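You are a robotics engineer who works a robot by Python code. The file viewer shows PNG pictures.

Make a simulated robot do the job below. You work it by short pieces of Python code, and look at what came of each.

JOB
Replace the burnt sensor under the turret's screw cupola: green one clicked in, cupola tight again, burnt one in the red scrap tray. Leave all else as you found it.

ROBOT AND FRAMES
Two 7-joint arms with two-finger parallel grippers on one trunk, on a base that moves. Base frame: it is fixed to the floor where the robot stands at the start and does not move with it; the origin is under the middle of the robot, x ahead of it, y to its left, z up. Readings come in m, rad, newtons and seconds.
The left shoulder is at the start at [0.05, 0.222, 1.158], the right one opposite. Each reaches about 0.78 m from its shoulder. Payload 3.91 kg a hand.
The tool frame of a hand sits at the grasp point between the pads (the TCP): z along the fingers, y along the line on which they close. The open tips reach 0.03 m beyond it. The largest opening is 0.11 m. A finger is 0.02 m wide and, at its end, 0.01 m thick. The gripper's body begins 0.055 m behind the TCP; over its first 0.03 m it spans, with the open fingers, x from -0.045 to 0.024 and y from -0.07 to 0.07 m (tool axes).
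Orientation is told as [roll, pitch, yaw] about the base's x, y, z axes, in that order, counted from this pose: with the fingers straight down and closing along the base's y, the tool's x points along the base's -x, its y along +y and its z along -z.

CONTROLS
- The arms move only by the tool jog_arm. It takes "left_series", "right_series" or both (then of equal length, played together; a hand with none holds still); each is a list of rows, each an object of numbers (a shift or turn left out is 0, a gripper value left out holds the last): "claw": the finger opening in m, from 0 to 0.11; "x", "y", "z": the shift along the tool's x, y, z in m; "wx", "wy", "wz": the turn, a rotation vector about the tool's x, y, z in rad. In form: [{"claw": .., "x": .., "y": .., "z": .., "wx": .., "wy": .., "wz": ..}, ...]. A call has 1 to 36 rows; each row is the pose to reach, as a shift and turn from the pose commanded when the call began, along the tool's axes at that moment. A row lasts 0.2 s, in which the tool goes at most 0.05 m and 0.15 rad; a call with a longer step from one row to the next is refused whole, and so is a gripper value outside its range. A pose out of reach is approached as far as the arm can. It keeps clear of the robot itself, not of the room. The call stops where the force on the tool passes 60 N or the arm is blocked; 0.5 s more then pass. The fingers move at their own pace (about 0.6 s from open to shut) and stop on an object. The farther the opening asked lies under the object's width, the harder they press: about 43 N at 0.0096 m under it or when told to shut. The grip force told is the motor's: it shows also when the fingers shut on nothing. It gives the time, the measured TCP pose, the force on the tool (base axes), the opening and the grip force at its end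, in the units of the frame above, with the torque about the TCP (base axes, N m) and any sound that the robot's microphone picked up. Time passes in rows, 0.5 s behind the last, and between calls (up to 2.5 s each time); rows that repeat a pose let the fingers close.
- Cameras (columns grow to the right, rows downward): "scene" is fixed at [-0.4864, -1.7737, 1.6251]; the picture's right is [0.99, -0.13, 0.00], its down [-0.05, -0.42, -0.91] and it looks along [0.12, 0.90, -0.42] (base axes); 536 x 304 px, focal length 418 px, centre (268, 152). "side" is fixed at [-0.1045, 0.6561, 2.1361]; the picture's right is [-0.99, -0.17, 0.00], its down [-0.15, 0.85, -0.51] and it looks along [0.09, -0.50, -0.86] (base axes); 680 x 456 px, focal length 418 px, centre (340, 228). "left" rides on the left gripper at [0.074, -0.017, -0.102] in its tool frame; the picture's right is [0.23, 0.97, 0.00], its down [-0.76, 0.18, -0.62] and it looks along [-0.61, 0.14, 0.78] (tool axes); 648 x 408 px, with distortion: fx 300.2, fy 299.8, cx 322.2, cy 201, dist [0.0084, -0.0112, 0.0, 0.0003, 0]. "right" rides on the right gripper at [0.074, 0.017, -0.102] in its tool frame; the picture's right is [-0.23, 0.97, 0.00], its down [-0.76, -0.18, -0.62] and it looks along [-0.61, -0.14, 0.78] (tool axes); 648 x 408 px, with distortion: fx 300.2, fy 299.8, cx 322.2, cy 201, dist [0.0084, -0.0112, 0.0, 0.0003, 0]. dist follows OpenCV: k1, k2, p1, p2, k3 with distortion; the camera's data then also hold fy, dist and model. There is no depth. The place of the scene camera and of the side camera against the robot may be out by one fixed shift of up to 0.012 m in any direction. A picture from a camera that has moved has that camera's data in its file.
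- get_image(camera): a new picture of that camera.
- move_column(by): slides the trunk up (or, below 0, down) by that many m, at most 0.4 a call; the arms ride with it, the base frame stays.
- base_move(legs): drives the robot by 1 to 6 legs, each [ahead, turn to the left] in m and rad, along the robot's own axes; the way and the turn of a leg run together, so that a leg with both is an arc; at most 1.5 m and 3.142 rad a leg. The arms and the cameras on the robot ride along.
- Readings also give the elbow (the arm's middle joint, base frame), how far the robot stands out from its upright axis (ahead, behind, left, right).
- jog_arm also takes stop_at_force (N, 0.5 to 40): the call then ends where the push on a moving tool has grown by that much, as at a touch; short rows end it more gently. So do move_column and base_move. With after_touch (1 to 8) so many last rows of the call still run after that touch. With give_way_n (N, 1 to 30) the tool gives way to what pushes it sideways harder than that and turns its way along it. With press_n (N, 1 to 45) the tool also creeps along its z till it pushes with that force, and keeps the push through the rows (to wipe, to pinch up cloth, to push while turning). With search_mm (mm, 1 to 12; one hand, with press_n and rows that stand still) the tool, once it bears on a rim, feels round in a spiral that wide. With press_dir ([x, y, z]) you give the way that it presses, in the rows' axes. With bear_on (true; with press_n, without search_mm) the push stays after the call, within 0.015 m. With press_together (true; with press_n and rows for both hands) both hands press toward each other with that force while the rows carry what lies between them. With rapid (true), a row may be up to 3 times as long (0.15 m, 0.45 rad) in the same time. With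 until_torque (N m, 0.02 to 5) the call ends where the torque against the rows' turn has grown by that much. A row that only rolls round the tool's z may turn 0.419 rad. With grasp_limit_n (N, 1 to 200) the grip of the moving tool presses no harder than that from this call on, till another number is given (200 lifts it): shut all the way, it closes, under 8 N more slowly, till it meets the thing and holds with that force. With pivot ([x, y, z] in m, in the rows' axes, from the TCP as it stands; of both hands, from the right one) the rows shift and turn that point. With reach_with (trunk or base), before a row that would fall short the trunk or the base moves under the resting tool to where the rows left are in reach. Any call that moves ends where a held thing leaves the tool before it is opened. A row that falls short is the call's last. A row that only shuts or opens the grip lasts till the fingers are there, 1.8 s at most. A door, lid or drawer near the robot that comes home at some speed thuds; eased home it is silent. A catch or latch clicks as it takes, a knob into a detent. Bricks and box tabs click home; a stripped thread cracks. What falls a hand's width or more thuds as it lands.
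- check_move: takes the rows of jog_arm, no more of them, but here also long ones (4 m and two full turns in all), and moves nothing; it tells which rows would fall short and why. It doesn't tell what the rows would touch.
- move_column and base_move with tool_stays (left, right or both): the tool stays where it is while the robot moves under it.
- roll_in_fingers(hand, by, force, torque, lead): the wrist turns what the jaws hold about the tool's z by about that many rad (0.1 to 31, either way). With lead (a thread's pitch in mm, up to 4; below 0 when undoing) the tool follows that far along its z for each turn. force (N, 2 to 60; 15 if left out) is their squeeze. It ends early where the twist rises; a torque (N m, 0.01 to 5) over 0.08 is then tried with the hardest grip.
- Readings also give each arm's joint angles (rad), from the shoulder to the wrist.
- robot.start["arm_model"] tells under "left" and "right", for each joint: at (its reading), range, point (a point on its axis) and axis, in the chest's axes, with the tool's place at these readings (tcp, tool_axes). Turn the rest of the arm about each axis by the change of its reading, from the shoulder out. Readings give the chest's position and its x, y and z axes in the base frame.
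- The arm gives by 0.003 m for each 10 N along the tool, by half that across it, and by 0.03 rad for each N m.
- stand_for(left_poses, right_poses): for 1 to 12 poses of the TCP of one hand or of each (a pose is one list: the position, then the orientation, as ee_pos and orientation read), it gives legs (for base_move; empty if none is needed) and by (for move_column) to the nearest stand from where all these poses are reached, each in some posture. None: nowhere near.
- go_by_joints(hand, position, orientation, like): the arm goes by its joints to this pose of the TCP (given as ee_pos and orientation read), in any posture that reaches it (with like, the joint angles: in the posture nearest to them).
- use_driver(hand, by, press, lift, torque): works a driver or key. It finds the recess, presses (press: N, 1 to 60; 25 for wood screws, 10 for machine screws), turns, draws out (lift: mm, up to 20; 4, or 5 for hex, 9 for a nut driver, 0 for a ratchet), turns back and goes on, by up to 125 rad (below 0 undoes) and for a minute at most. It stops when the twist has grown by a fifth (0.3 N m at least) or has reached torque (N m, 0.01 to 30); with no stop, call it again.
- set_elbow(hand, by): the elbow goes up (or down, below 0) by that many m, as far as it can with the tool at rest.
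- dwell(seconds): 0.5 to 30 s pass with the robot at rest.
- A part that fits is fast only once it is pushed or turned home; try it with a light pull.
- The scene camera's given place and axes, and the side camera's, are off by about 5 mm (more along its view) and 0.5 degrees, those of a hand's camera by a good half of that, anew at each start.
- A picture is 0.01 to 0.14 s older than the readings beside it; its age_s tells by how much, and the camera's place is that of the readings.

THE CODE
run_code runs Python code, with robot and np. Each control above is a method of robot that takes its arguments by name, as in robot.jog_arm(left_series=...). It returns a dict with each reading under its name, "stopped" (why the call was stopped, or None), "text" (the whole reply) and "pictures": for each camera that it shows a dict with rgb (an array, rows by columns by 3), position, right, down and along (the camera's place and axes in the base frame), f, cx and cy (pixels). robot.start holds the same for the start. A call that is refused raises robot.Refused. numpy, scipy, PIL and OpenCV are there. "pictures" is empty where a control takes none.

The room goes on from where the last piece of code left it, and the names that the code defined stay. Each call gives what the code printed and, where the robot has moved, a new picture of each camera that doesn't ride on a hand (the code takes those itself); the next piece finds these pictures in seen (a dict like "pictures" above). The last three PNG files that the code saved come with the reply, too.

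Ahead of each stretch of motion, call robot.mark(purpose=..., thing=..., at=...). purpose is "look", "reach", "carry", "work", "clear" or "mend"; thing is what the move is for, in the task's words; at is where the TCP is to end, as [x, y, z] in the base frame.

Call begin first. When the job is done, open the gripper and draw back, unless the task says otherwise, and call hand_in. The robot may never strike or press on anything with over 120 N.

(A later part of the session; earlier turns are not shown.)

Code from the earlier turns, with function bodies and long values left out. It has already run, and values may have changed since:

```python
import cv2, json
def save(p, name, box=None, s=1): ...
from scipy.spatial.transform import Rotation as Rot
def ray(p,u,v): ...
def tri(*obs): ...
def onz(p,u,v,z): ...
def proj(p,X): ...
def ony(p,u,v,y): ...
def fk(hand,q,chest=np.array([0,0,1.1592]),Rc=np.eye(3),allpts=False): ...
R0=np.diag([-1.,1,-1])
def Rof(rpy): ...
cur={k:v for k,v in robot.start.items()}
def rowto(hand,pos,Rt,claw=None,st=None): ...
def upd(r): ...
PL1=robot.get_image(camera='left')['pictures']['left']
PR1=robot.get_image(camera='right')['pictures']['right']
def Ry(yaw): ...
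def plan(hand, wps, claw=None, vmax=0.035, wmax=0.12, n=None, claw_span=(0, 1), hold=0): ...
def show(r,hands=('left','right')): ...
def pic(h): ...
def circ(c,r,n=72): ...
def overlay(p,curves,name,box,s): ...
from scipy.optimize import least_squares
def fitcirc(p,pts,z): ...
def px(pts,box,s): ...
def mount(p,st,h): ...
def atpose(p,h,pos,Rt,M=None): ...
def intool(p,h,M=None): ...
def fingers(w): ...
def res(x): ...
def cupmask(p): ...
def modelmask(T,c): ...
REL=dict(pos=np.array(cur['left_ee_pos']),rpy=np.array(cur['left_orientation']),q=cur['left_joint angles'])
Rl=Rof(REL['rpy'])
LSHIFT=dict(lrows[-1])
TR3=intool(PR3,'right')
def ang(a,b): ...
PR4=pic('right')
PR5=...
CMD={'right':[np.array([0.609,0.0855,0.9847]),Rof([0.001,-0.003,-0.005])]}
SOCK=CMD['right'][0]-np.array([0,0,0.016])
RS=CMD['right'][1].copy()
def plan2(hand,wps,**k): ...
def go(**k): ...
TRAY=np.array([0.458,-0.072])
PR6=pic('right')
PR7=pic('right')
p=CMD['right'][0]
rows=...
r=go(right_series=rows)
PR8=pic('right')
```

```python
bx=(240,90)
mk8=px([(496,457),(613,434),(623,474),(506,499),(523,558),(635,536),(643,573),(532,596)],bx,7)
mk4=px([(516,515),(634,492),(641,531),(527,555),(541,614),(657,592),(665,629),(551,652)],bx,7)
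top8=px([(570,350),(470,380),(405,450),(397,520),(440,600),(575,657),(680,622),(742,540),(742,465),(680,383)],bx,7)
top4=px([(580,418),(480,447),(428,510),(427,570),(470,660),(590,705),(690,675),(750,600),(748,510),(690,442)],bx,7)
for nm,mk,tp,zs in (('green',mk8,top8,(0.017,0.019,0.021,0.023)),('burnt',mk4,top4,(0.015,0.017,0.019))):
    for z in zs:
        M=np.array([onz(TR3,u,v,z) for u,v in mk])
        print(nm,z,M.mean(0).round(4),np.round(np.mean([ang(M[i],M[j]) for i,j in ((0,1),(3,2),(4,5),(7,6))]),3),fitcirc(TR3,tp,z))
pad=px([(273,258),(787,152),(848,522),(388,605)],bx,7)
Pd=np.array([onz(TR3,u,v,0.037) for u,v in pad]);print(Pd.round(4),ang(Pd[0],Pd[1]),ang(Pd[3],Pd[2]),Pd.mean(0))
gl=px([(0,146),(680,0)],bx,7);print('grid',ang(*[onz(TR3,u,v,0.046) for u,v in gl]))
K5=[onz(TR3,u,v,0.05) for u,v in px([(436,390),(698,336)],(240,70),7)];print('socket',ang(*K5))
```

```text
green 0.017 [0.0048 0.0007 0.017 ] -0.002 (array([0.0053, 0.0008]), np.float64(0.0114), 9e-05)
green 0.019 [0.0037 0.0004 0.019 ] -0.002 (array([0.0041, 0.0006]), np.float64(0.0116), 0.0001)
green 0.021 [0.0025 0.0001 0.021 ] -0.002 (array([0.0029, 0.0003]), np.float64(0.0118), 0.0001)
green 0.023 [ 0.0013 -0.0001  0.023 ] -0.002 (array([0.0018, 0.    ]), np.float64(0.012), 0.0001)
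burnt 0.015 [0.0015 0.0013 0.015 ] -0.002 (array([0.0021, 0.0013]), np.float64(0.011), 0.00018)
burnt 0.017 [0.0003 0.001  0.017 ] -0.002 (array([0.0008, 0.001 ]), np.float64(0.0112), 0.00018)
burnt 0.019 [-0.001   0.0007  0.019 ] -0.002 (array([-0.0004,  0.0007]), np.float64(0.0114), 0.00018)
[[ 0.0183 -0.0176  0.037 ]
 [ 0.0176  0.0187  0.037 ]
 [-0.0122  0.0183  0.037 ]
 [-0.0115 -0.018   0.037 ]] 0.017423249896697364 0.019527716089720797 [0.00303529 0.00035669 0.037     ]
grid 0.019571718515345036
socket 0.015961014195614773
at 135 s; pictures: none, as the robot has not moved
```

```python
d=dict(x=0.0018,y=-0.0006,z=0.0045)
rows=[dict(x=0.001,y=-0.0003,z=0.0025,claw=0.036),dict(d,claw=0.03),dict(d,claw=0.0),dict(d,claw=0.0)]
r=go(right_series=rows);show(r,('right',))
PR9=pic('right');save(PR9,'a.png',(240,90,410,220),7)
if 0.018<r['right_grip_width']<0.026 and np.linalg.norm(r['right_contact_force'])<8:
    robot.mark(purpose='carry',thing='green sensor',at=[0.609,0.0855,0.969])
    r=go(right_series=[dict(z=-v) for v in (0.002,0.005,0.01,0.016,0.024)]);show(r,('right',))
    PR10=pic('right');save(PR10,'b.png',(240,70,410,220),7)
```

```text
clock: 135.9
right_ee_pos: [0.4413, 0.1012, 0.9027]
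right_orientation: [0.001, 0.001, -0.003]
right_contact_force: [-0.4, 0.1, 1.2]
right_mean force: [0.05, -0.03, 0.08]
right_moment: [0.0, 0.01, 0.0]
right_grip_width: 0.0222
right_grasp_force: 42.9
right_joint angles: [1.422, 0.091, -1.635, 1.609, -1.723, 1.497, -1.499]
right_elbow: [0.4389, -0.1878, 1.1189]
right joints allow a turn about the tool's z of: [4.712, -1.396]
robot x, y, heading: [0.0744, 0.0045, 0.107]
chest position: [0.0727, 0.0044, 1.1612]
stops so far: 1
clock: 137.3
right_ee_pos: [0.4404, 0.1002, 0.9261]
right_orientation: [0.001, 0.001, -0.003]
right_contact_force: [0.1, 0.1, -0.9]
right_moment: [0.01, -0.01, 0.01]
right_grip_width: 0.0222
right_grasp_force: 43.1
right_joint angles: [1.463, 0.098, -1.6, 1.632, -1.681, 1.538, -1.491]
right_elbow: [0.4423, -0.1865, 1.1289]
right joints allow a turn about the tool's z of: [4.538, -1.396]
robot x, y, heading: [0.0744, 0.0045, 0.107]
chest position: [0.0726, 0.0044, 1.1612]
stops so far: 1
at 137 s; pictures: scene, side, a.png, b.png
```

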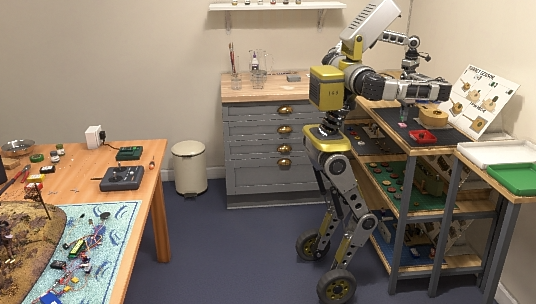

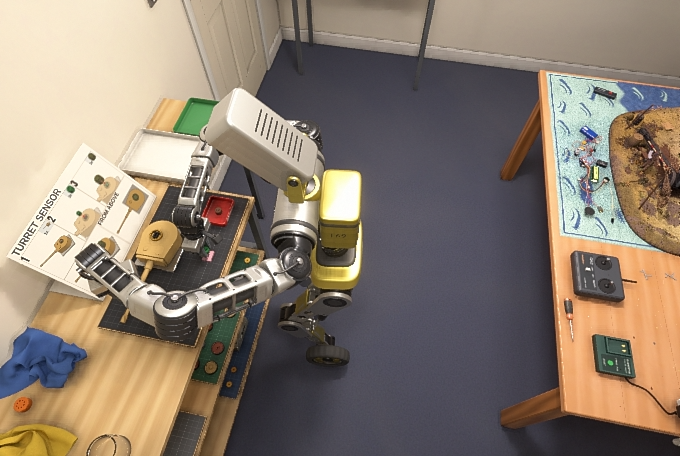

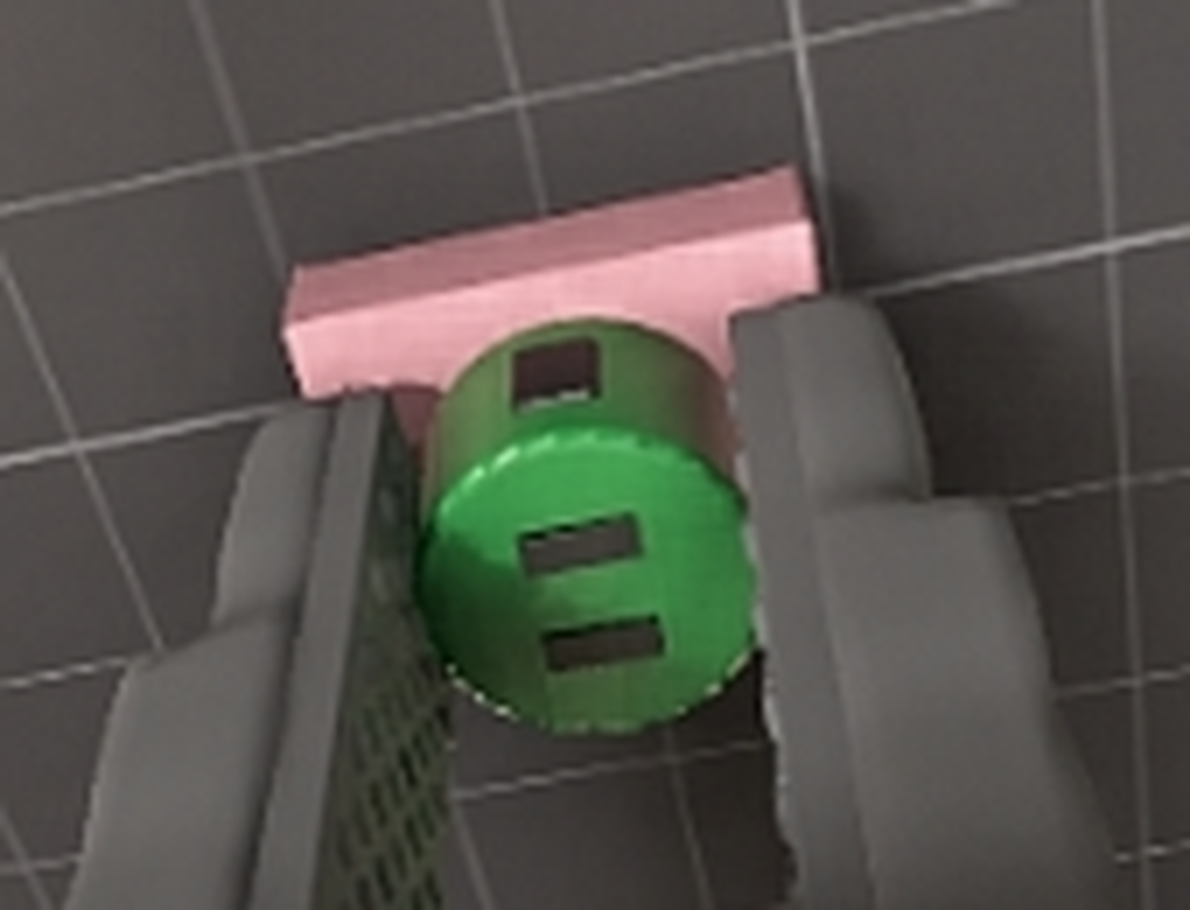

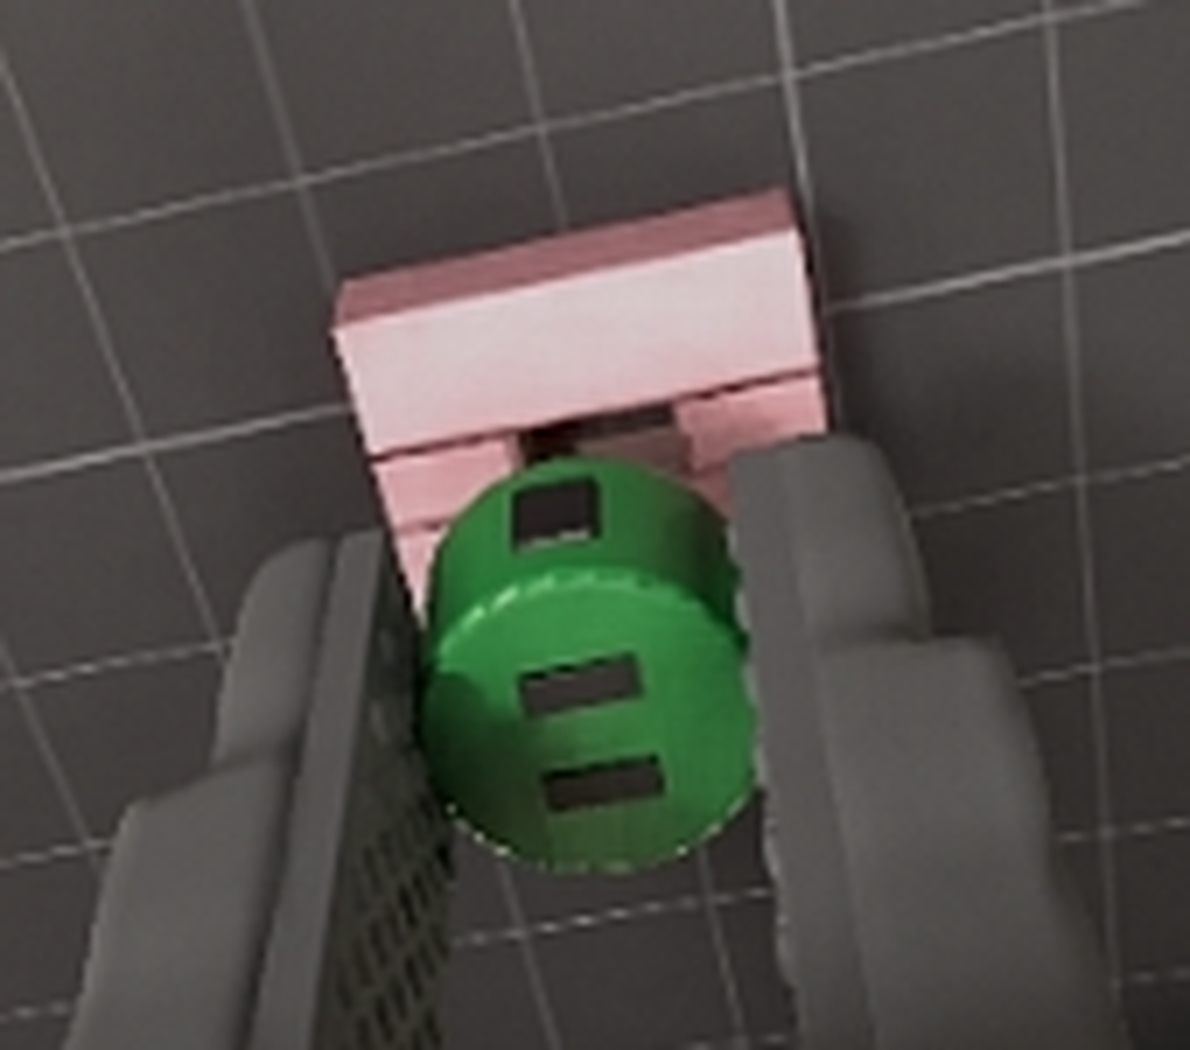

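```python
p=CMD['right'][0];print(p)
tgt=SOCK+np.array([-0.0007,0,0.016])
rows=plan2('right',[([0.47,0.098,0.975],RS),([0.53,0.092,1.005],RS),([0.595,0.087,1.005],RS),(tgt+[0,0,0.008],RS),(tgt,RS)],vmax=0.026)
print(len(rows),robot.check_move(right_series=rows)['text'])
print(np.array([p+RS@np.array([a[k] for k in 'xyz']) for a in rows]).round(3))
r=go(right_series=rows);show(r,('right',))
PR11=pic('right');save(PR11,'a.png',(240,70,410,220),7)
```

```text
[0.44063844 0.1003898  0.9269939 ]
12 every row is in reach
[[0.442 0.1   0.931]
 [0.447 0.1   0.943]
 [0.457 0.099 0.961]
 [0.472 0.098 0.977]
 [0.492 0.096 0.991]
 [0.514 0.093 1.002]
 [0.538 0.091 1.005]
 [0.562 0.09  1.005]
 [0.587 0.088 1.005]
 [0.605 0.086 1.   ]
 [0.608 0.085 0.989]
 [0.608 0.086 0.985]]
clock: 140.0
right_ee_pos: [0.6092, 0.0849, 0.9857]
right_orientation: [0.001, 0.001, -0.003]
right_contact_force: [0.3, -0.7, -0.6]
right_moment: [-0.01, -0.01, 0.0]
right_grip_width: 0.0222
right_grasp_force: 43.1
right_joint angles: [1.574, -0.04, -1.524, 0.857, -1.599, 1.607, -2.131]
right_elbow: [0.4363, -0.1479, 1.1634]
right joints allow a turn about the tool's z of: [5.061, -0.873]
robot x, y, heading: [0.0744, 0.0045, 0.107]
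chest position: [0.0727, 0.0044, 1.1612]
stops so far: 1
at 140 s; pictures: scene, side, a.png
```

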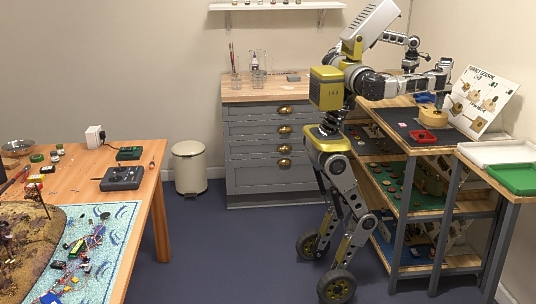

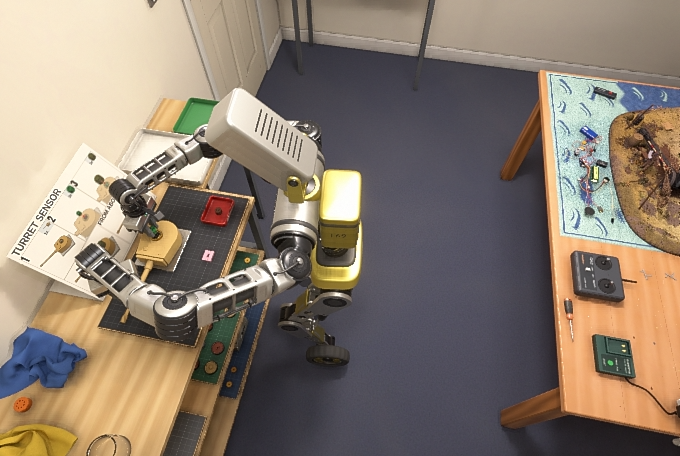

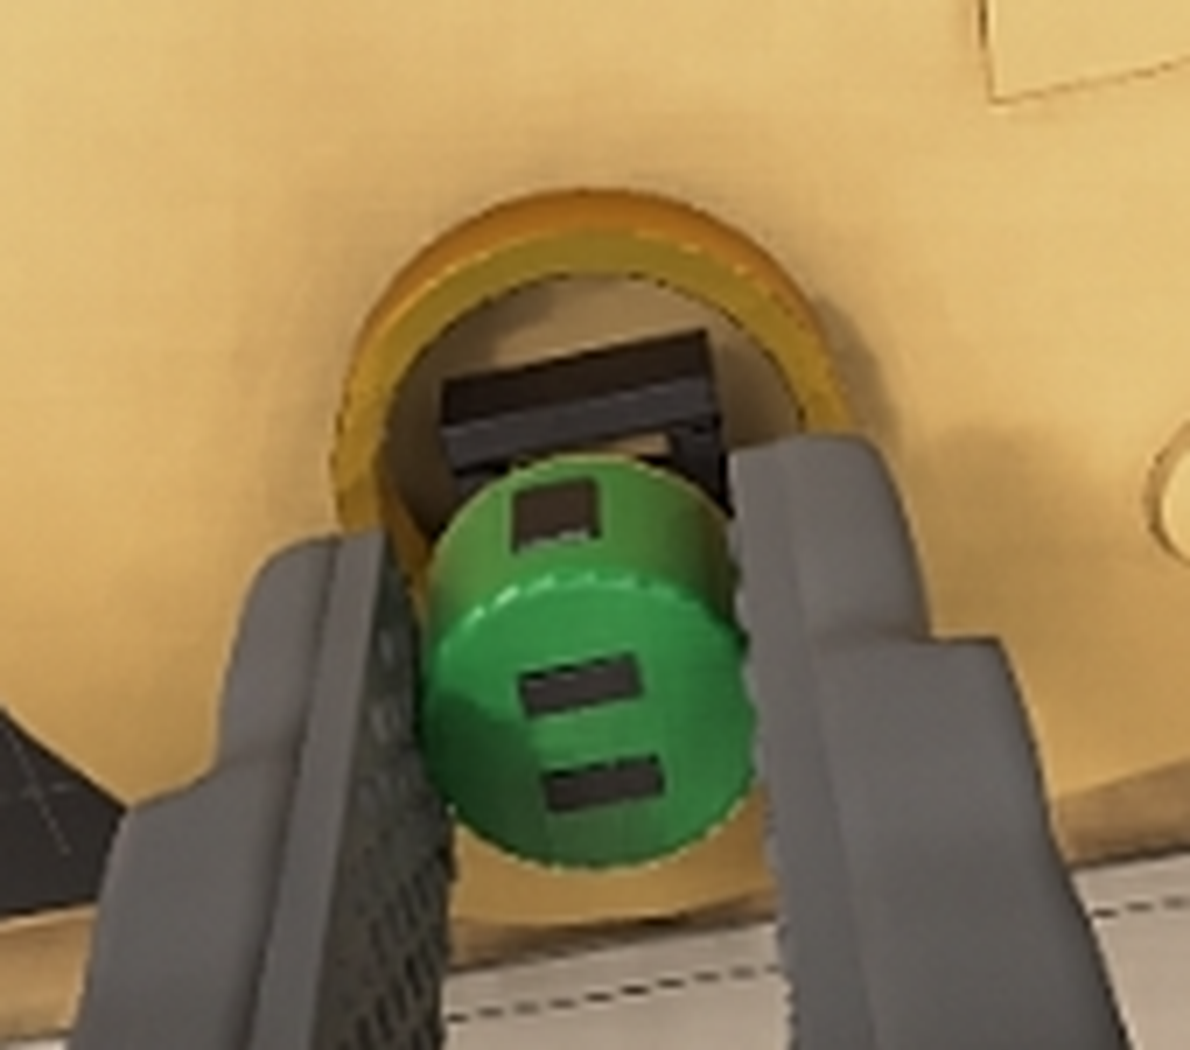

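```python
def gray(p): 
    g=cv2.cvtColor(p['rgb'],cv2.COLOR_RGB2GRAY).astype(np.float32);return g
def blob(p,seed,win=11):
    # centroid and area of a dark mark
    u,v=seed;x0,y0=int(u)-win-3,int(v)-8
    im=p['rgb'][y0:y0+17,x0:x0+2*win+7].astype(np.float32);s=8
    im=cv2.resize(im,None,fx=s,fy=s,interpolation=cv2.INTER_CUBIC)
    c=(int((v-y0+.5)*s),int((u-x0+.5)*s))
    f=(im[...,1]-im[...,0]) if p is not PR5 and p is not PR4 else (im[...,0]-im[...,2])
    lo=f[c];hi=np.percentile(f,70)
    m=(f<(lo+hi)/2).astype(np.uint8);n,lab,st,cen=cv2.connectedComponentsWithStats(m);k=lab[c]
    return np.array([(cen[k][0]+.5)/s-.5+x0,(cen[k][1]+.5)/s-.5+y0]),st[k,4]/s/s
B=[blob(PR5,q) for q in px([(579,663),(602,761),(553,493)],(240,70),7)];G=[blob(PR11,q) for q in px([(580,684),(603,784),(555,513)],(240,70),7)]
print(B,G)
for nm,Q in(('b',B),('g',G)): print(nm,np.linalg.norm(Q[0][0]-Q[1][0]),np.linalg.norm(Q[2][0]-Q[1][0]))
# scene shift between PR5 and PR11 by tracking corners of known height
pts=[]
def track(pa,pb,u,v,h=7):
    a=cv2.normalize(gray(pa),None,0,255,cv2.NORM_MINMAX).astype(np.uint8);b=cv2.normalize(gray(pb),None,0,255,cv2.NORM_MINMAX).astype(np.uint8)
    s=6;u=int(round(u));v=int(round(v));m=5
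    A=cv2.resize(a[v-h:v+h+1,u-h:u+h+1],None,fx=s,fy=s,interpolation=cv2.INTER_CUBIC);Bb=cv2.resize(b[v-h-m:v+h+m+1,u-h-m:u+h+m+1],None,fx=s,fy=s,interpolation=cv2.INTER_CUBIC)
    c=cv2.matchTemplate(Bb,A,cv2.TM_CCOEFF_NORMED);_,mx,_,loc=cv2.minMaxLoc(c)
    return (u,v),(u+loc[0]/s-m,v+loc[1]/s-m),mx
g5=cv2.cvtColor(PR5['rgb'],cv2.COLOR_RGB2GRAY);mask=np.zeros_like(g5);mask[14:125,14:-14]=255;mask[125:215,14:200]=255;mask[125:170,450:-14]=255
cs=cv2.goodFeaturesToTrack(g5,120,0.01,10,mask=mask)[:,0]
obs=[]
for u,v in cs:
    a,b_,mx=track(PR5,PR11,u,v)
    col=PR5['rgb'][a[1]-4:a[1]+5,a[0]-4:a[0]+5].reshape(-1,3).mean(0)
    if mx>0.93:
        if 285<u<365 and 95<v<135: z=0.056
        elif col.max()<120 and abs(col[0]-col[2])<20: z=0.124
        elif col[0]>150 and col[0]-col[2]>60 and 370<u<450: z=0.06
        else: continue
        obs.append((onz(TR3,*a,z),b_,z))
print(len(obs),[sum(o[2]==z for o in obs) for z in(0.056,0.06,0.124)])
X=np.array([o[0] for o in obs]);U=np.array([o[1] for o in obs])
s=least_squares(lambda x:(proj(TR3,Rot.from_rotvec(x[3:]).apply(X)+x[:3])-U).ravel(),np.zeros(6),loss='soft_l1',f_scale=0.2,x_scale=0.001)
print(s.x.round(4),np.std(s.fun),'socket shift',(Rot.from_rotvec(s.x[3:]).apply([0,0,0.05])+s.x[:3]-[0,0,0.05]).round(4))
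for dz in (0,-0.001,-0.002,-0.003):
    print(dz,[(onz(TR3,*g[0],z+dz)-onz(TR3,*b_[0],z)).round(4) for g,b_,z in zip(G,B,(0.016,0.016,0.026))])
```

```text
[(array([322.1937254 , 164.54685135]), np.float64(103.21875)), (array([324.62679792, 178.91232911]), np.float64(109.71875)), (array([318.6796951 , 139.92847875]), np.float64(96.34375))] [(array([322.32693579, 167.727428  ]), np.float64(106.34375)), (array([321.92095194, 183.42542406]), np.float64(160.28125)), (array([318.80322266, 142.69535319]), np.float64(96.0))]
b 14.570064968802106 39.434865542600804
g 15.703244983676178 40.8492216436712
28 [6, 0, 22]
[ 0.0009  0.0003 -0.001  -0.0071 -0.0022  0.001 ] 0.25643095870330906 socket shift [ 0.0008  0.0007 -0.001 ]
0 [array([-0.0017, -0.0003, -0.    ]), array([-0.0022, -0.0018,  0.    ]), array([-0.0014, -0.0003,  0.    ])]
-0.001 [array([-0.0011, -0.0002, -0.001 ]), array([-0.0015, -0.0017, -0.001 ]), array([-0.0009, -0.0001, -0.001 ])]
-0.002 [array([-0.0004, -0.    , -0.002 ]), array([-0.0009, -0.0015, -0.002 ]), array([-0.0004, -0.    , -0.002 ])]
-0.003 [array([ 0.0002,  0.0001, -0.003 ]), array([-0.0002, -0.0013, -0.003 ]), array([ 0.0001,  0.0001, -0.003 ])]
at 140 s; pictures: none, as the robot has not moved
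```

```python
z0=cur['right_ee_pos'][2]
rows=[dict(x=0.001,y=0.0005,z=0.0005),dict(x=0.0015,y=0.0008,z=0.0015)]+[dict(x=0.0015,y=0.0008,z=0.003+0.002*i) for i in range(0,9)]
r=go(right_series=rows,stop_at_force=5);show(r,('right',));print('went',z0-r['right_ee_pos'][2])
PR12=pic('right');save(PR12,'a.png',(240,90,410,220),7)
```

```text
clock: 142.4
right_ee_pos: [0.6066, 0.0852, 0.9747]
right_orientation: [0.001, 0.001, -0.003]
right_contact_force: [1.1, 0.1, 0.7]
right_moment: [0.03, -0.02, 0.0]
right_grip_width: 0.0222
right_grasp_force: 42.8
right_joint angles: [1.559, -0.035, -1.532, 0.873, -1.606, 1.593, -2.121]
right_elbow: [0.4383, -0.1474, 1.1601]
right joints allow a turn about the tool's z of: [5.061, -0.873]
robot x, y, heading: [0.0744, 0.0045, 0.107]
chest position: [0.0726, 0.0044, 1.1612]
stops so far: 1
stopped in row 9 (right hand): the force on the tool changed by as much as was asked; the commanded pose now lies on the row's line, as far along as the tool got
went 0.01100000000000001
at 142 s; pictures: scene, side, a.png
```

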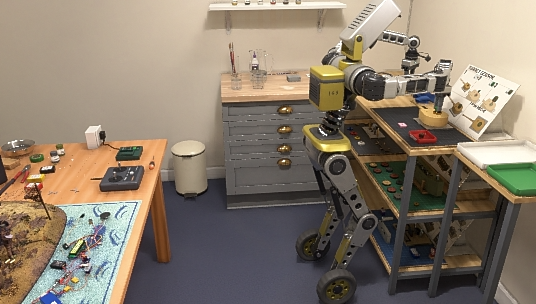

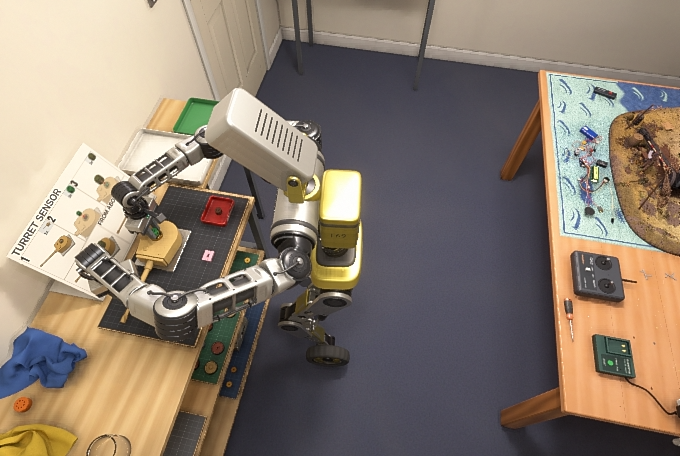

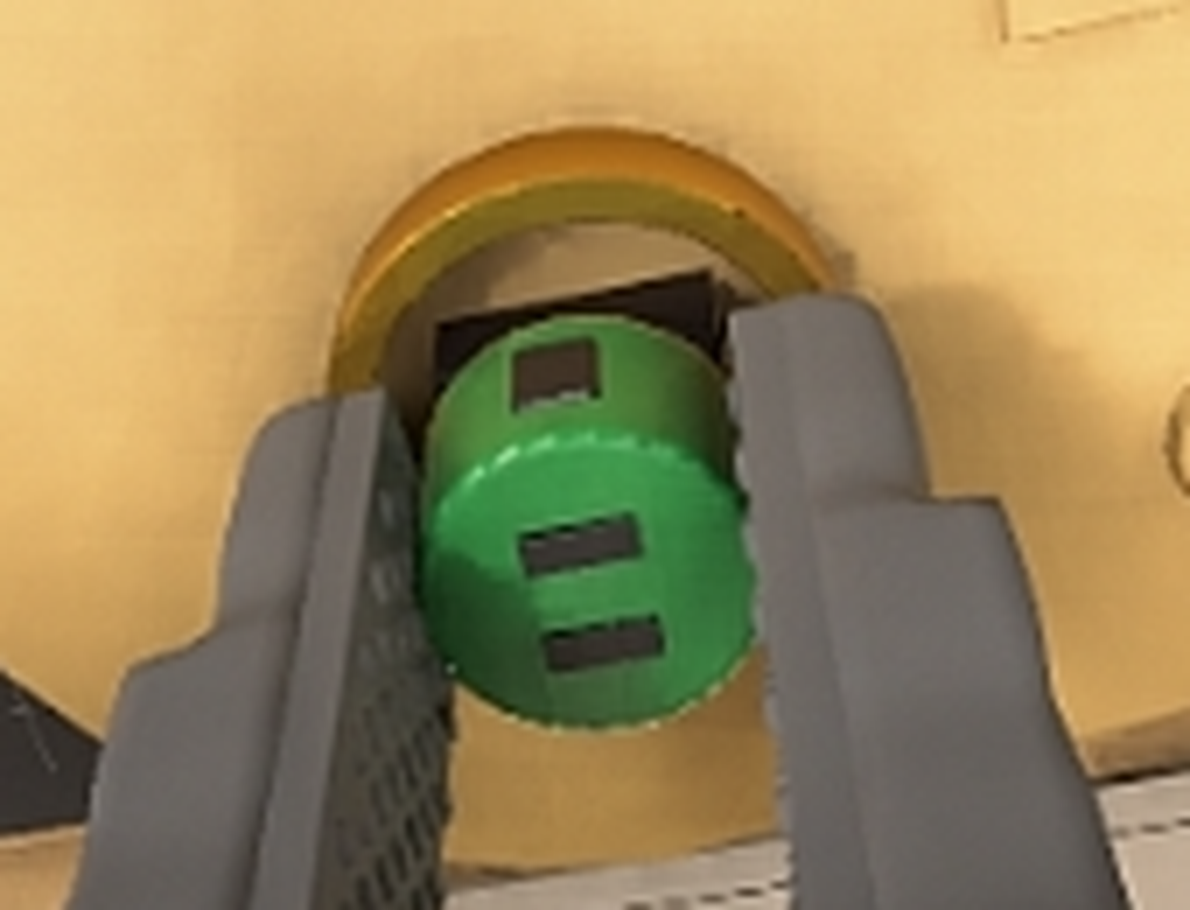

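```python
robot.mark(purpose='work',thing='green sensor',at=[0.607,0.0855,0.968])
z1=cur['right_ee_pos'][2]
rows=[dict(z=0.0012*i) for i in range(1,13)]
r=go(right_series=rows,stop_at_force=28);show(r,('right',));print('went',z1-r['right_ee_pos'][2])
PR13=pic('right');save(PR13,'a.png',(240,90,410,220),7)
```

```text
clock: 145.0
right_ee_pos: [0.6089, 0.0852, 0.9658]
right_orientation: [0.0, -0.004, -0.005]
right_contact_force: [4.7, -1.5, 12.3]
right_moment: [-0.05, 0.09, 0.04]
right_grip_width: 0.0222
right_grasp_force: 42.7
right_joint angles: [1.546, -0.04, -1.539, 0.862, -1.614, 1.578, -2.126]
right_elbow: [0.4391, -0.1468, 1.155]
right joints allow a turn about the tool's z of: [5.061, -0.873]
robot x, y, heading: [0.0744, 0.0045, 0.107]
chest position: [0.0726, 0.0035, 1.1613]
heard: snap
stops so far: 1
went 0.008900000000000019
at 145 s; pictures: scene, side, a.png
```

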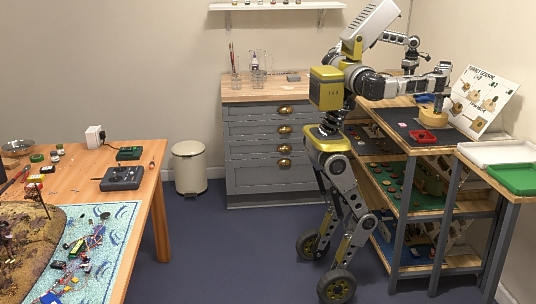

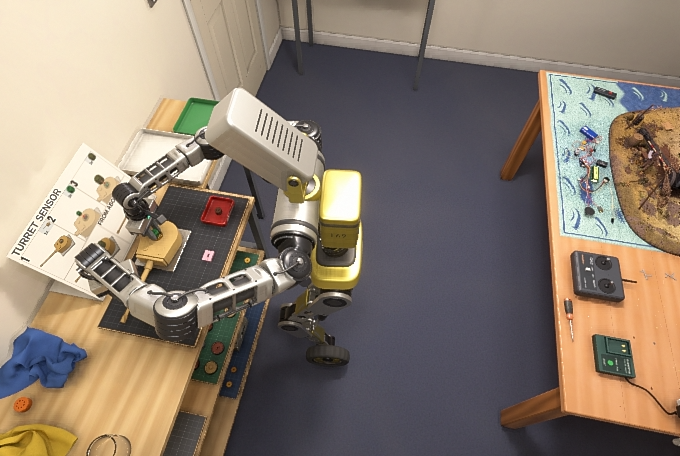

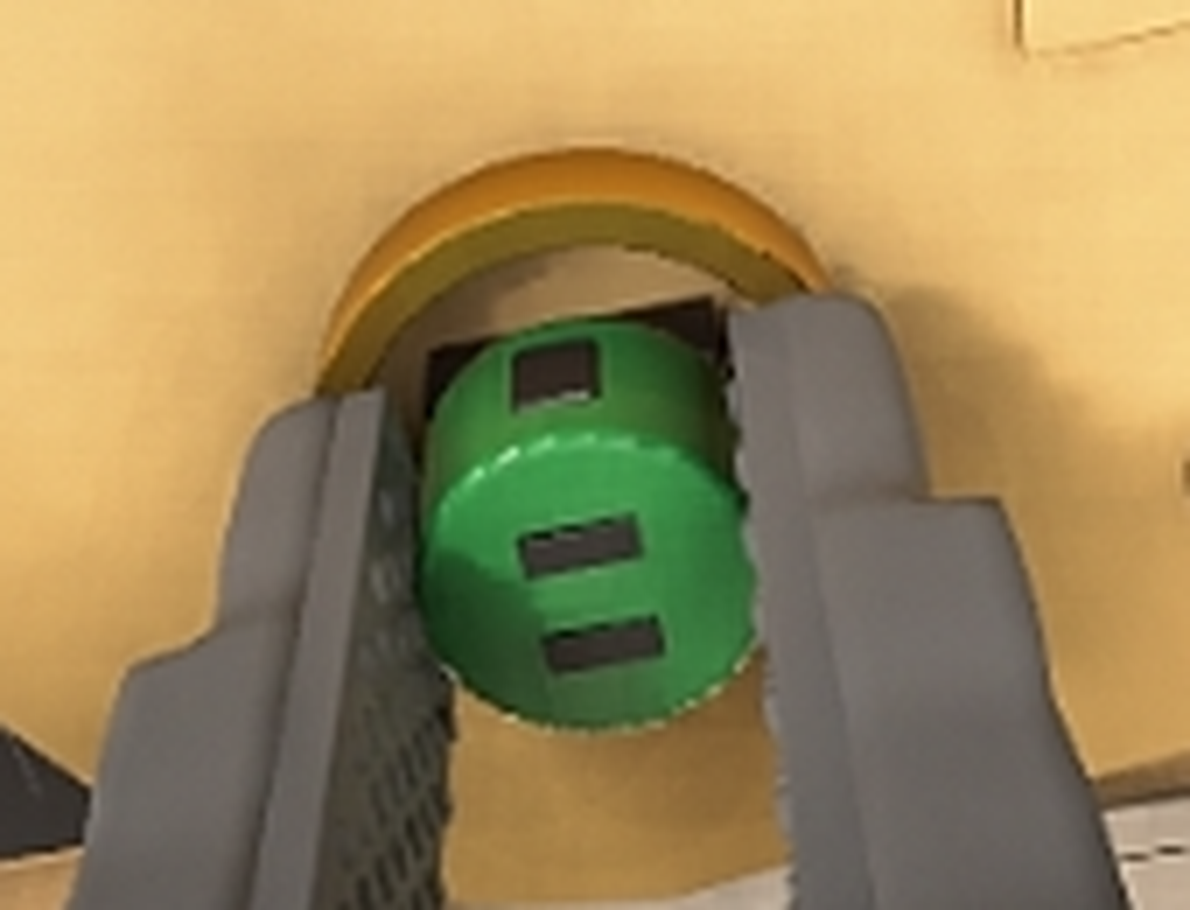

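```python
rows=[dict(z=-v,x=-0.0006*min(1,v/0.004)) for v in (0.002,0.004,0.0055,0.0065,0.0065,0.0065)]
r=go(right_series=rows);show(r,('right',))
PR14=pic('right');save(PR14,'a.png',(240,90,410,220),7)
```

```text
clock: 146.2
right_ee_pos: [0.609, 0.0853, 0.9658]
right_orientation: [0.0, 0.001, -0.005]
right_contact_force: [2.0, -2.5, 0.8]
right_mean force: [1.92, -2.08, 1.43]
right_moment: [-0.01, -0.03, -0.02]
right_grip_width: 0.0222
right_grasp_force: 43.3
right_joint angles: [1.546, -0.04, -1.539, 0.86, -1.613, 1.581, -2.126]
right_elbow: [0.4391, -0.1468, 1.155]
right joints allow a turn about the tool's z of: [5.061, -0.873]
robot x, y, heading: [0.0744, 0.0045, 0.107]
chest position: [0.0736, 0.0036, 1.1614]
stops so far: 1
at 146 s; pictures: scene, side, a.png
```

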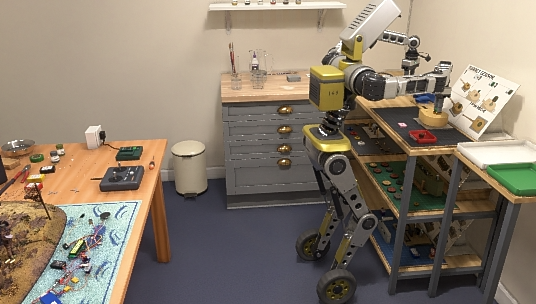

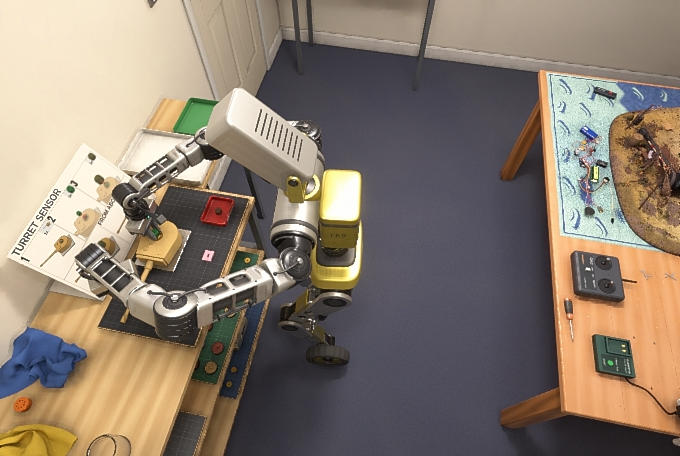

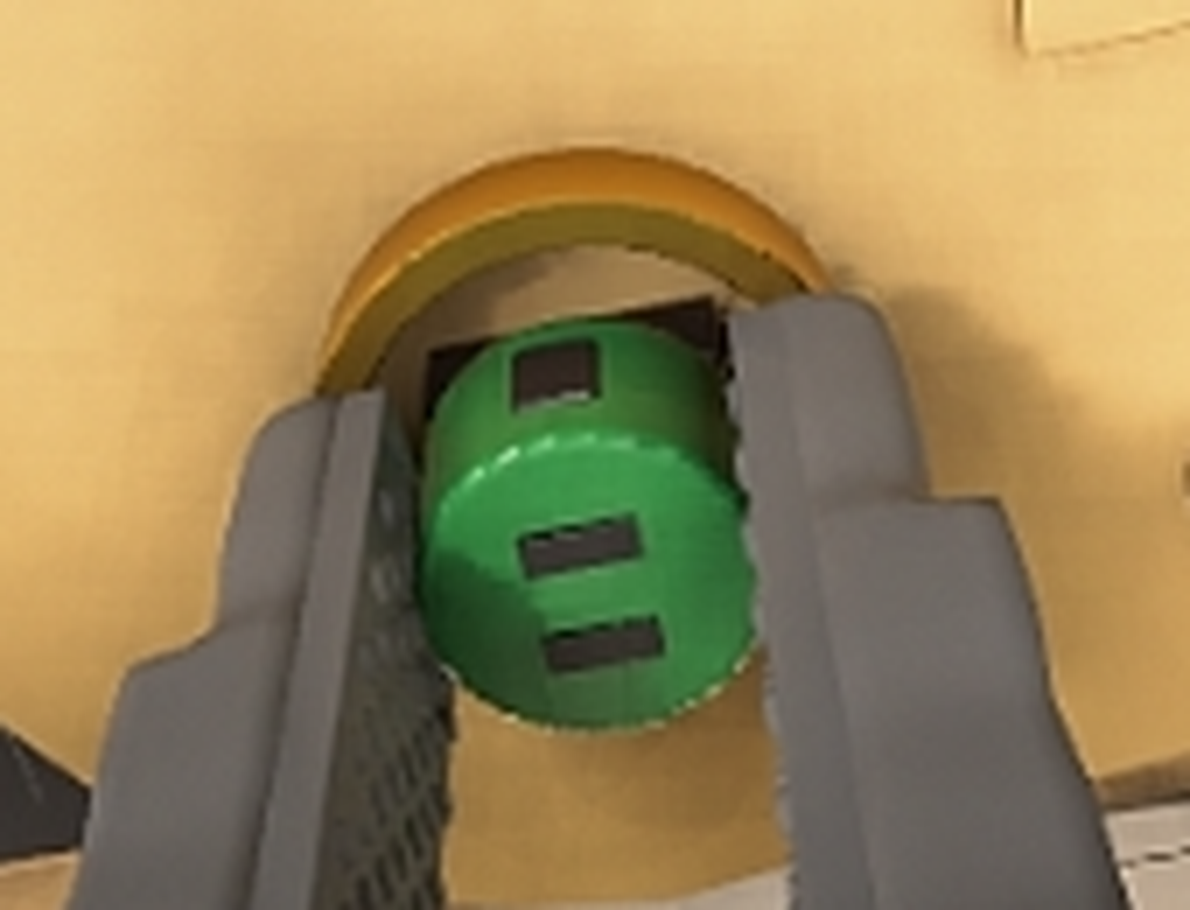

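```python
rows=[dict(z=-v) for v in (0.0013,0.0026,0.0026,0.0026)]
r=go(right_series=rows);show(r,('right',))
PR15=pic('right');save(PR15,'a.png',(240,90,410,220),7)
```

```text
clock: 147.1
right_ee_pos: [0.609, 0.0853, 0.9658]
right_orientation: [0.0, 0.001, -0.005]
right_contact_force: [3.0, -2.8, -4.2]
right_mean force: [1.97, -2.07, -3.88]
right_moment: [0.01, -0.03, -0.02]
right_grip_width: 0.0222
right_grasp_force: 43.3
right_joint angles: [1.548, -0.04, -1.539, 0.862, -1.611, 1.581, -2.126]
right_elbow: [0.4367, -0.1482, 1.1541]
right joints allow a turn about the tool's z of: [5.061, -0.873]
robot x, y, heading: [0.0744, 0.0045, 0.107]
chest position: [0.0741, 0.0037, 1.1614]
stops so far: 1
at 147 s; pictures: scene, side, a.png
```

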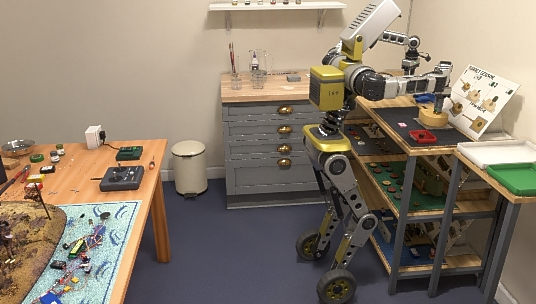

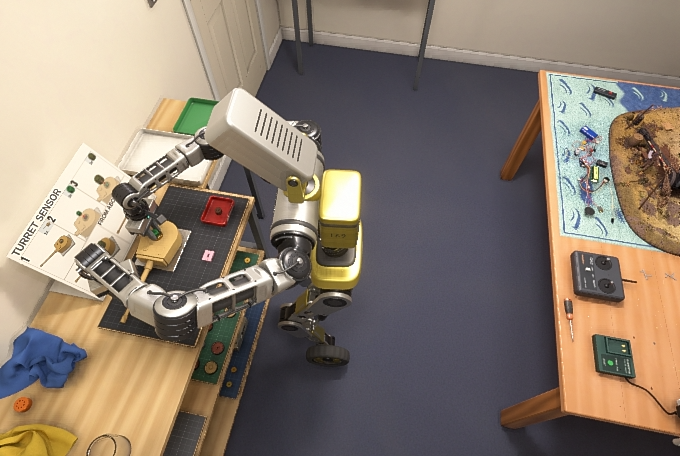

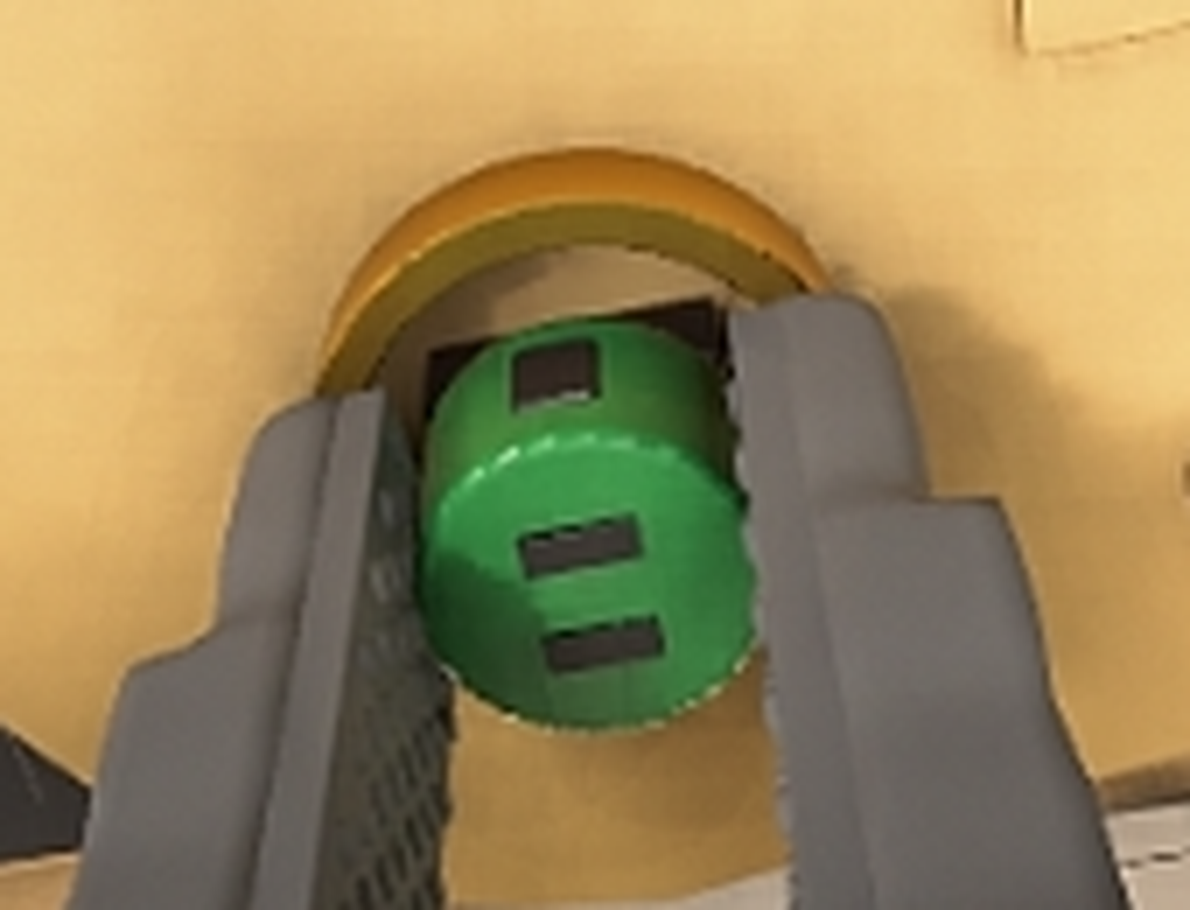

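```python
robot.mark(purpose='clear',thing='green sensor',at=[0.39,-0.12,1.09])
r=go(right_series=[dict(z=0.0015,claw=0.05)]*2);show(r,('right',))
PR16=pic('right');save(PR16,'a.png',(240,90,410,220),7)
CMD['right'][0]=np.array(r['right_ee_pos'])
p=CMD['right'][0]
rrows=plan2('right',[(p+[0,0,0.022],RS),(p+[-0.025,-0.025,0.055],RS),([0.39,-0.12,1.09],RS)],vmax=0.035)
sh=np.array([LSHIFT[k] for k in 'xyz'])
CMD['left']=[REL['pos']+Rl@sh,Rl.copy()]
p=REL['pos']
lrows=plan2('left',[(p+[-0.012,0.05,0.06],Rl),(p+[0,0,0.042],Rl),(p+[0,0,0.025],Rl)],vmax=0.028)
lrows=[dict(x=0.0) for _ in range(5)]+lrows
n=max(len(lrows),len(rrows));rrows+=[dict(rrows[-1]) for _ in range(n-len(rrows))]
for a,b in zip(lrows,rrows):
    pl=CMD['left'][0]+Rl@np.array([a.get(k,0) for k in 'xyz']);pr=CMD['right'][0]+RS@np.array([b.get(k,0) for k in 'xyz'])
    print(pl.round(3),pr.round(3),np.linalg.norm((pl-pr)[:2]).round(3))
ck=robot.check_move(left_series=lrows,right_series=rrows)['text'];print(ck)
if 'every row' in ck and r['right_grip_width']>0.04:
    robot.mark(purpose='carry',thing='cupola',at=[0.610,0.083,0.969])
    r=go(left_series=lrows,right_series=rrows);show(r)
    PL9=pic('left');save(PL9,'l.png',None,2)
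```

```text
clock: 147.7
right_ee_pos: [0.6088, 0.0861, 0.9678]
right_orientation: [0.0, 0.001, -0.003]
right_contact_force: [0.1, 0.0, -0.1]
right_moment: [0.01, -0.01, 0.02]
right_grip_width: 0.0504
right_grasp_force: 0.1
right_joint angles: [1.548, -0.044, -1.538, 0.86, -1.611, 1.583, -2.124]
right_elbow: [0.4367, -0.1437, 1.1534]
right joints allow a turn about the tool's z of: [5.061, -0.873]
robot x, y, heading: [0.0744, 0.0045, 0.107]
chest position: [0.0737, 0.0038, 1.1615]
stops so far: 1
[0.55 0.32 1.05] [0.609 0.086 0.973] 0.241
[0.55 0.32 1.05] [0.609 0.086 0.987] 0.241
[0.55 0.32 1.05] [0.602 0.079 1.006] 0.246
[0.55 0.32 1.05] [0.582 0.059 1.024] 0.263
[0.55 0.32 1.05] [0.562 0.04  1.037] 0.28
[0.551 0.316 1.05 ] [0.542 0.021 1.049] 0.295
[0.554 0.303 1.05 ] [5.21e-01 1.00e-03 1.06e+00] 0.304
[0.56  0.283 1.049] [ 0.499 -0.02   1.07 ] 0.309
[0.567 0.256 1.047] [ 0.475 -0.042  1.078] 0.312
[0.574 0.23  1.045] [ 0.451 -0.065  1.084] 0.32
[0.58  0.204 1.043] [ 0.425 -0.088  1.088] 0.33
[0.587 0.178 1.04 ] [ 0.406 -0.105  1.09 ] 0.336
[0.593 0.152 1.036] [ 0.394 -0.116  1.09 ] 0.334
[0.6   0.126 1.032] [ 0.39 -0.12  1.09] 0.323
[0.607 0.095 1.024] [ 0.39 -0.12  1.09] 0.305
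[0.61  0.083 1.015] [ 0.39 -0.12  1.09] 0.299
[0.61  0.083 1.003] [ 0.39 -0.12  1.09] 0.299
[0.61  0.083 0.998] [ 0.39 -0.12  1.09] 0.299
every row is in reach
clock: 151.7
left_ee_pos: [0.6068, 0.0837, 0.9964]
left_orientation: [-0.003, -0.009, 2.237]
left_contact_force: [-0.4, -0.2, -0.4]
left_moment: [-0.04, 0.01, -0.04]
left_grip_width: 0.0482
left_grasp_force: 41.2
left_joint angles: [1.868, 0.044, -2.066, 1.014, 2.084, -1.354, 2.964]
left_elbow: [0.3847, 0.2568, 1.2414]
right_ee_pos: [0.3877, -0.1207, 1.0907]
right_orientation: [0.0, 0.001, -0.005]
right_contact_force: [-0.6, -0.6, 0.1]
right_moment: [0.01, 0.0, -0.02]
right_grip_width: 0.0504
right_grasp_force: 0.0
right_joint angles: [1.806, 0.859, -1.347, 2.272, -1.189, 1.772, -1.557]
right_elbow: [0.3723, -0.4014, 1.2128]
left joints allow a turn about the tool's z of: [5.934, 0.0]
right joints allow a turn about the tool's z of: [4.712, -1.396]
robot x, y, heading: [0.0744, 0.0045, 0.107]
chest position: [0.0717, 0.0035, 1.1634]
stops so far: 1
at 152 s; pictures: scene, side, a.png, l.png
```

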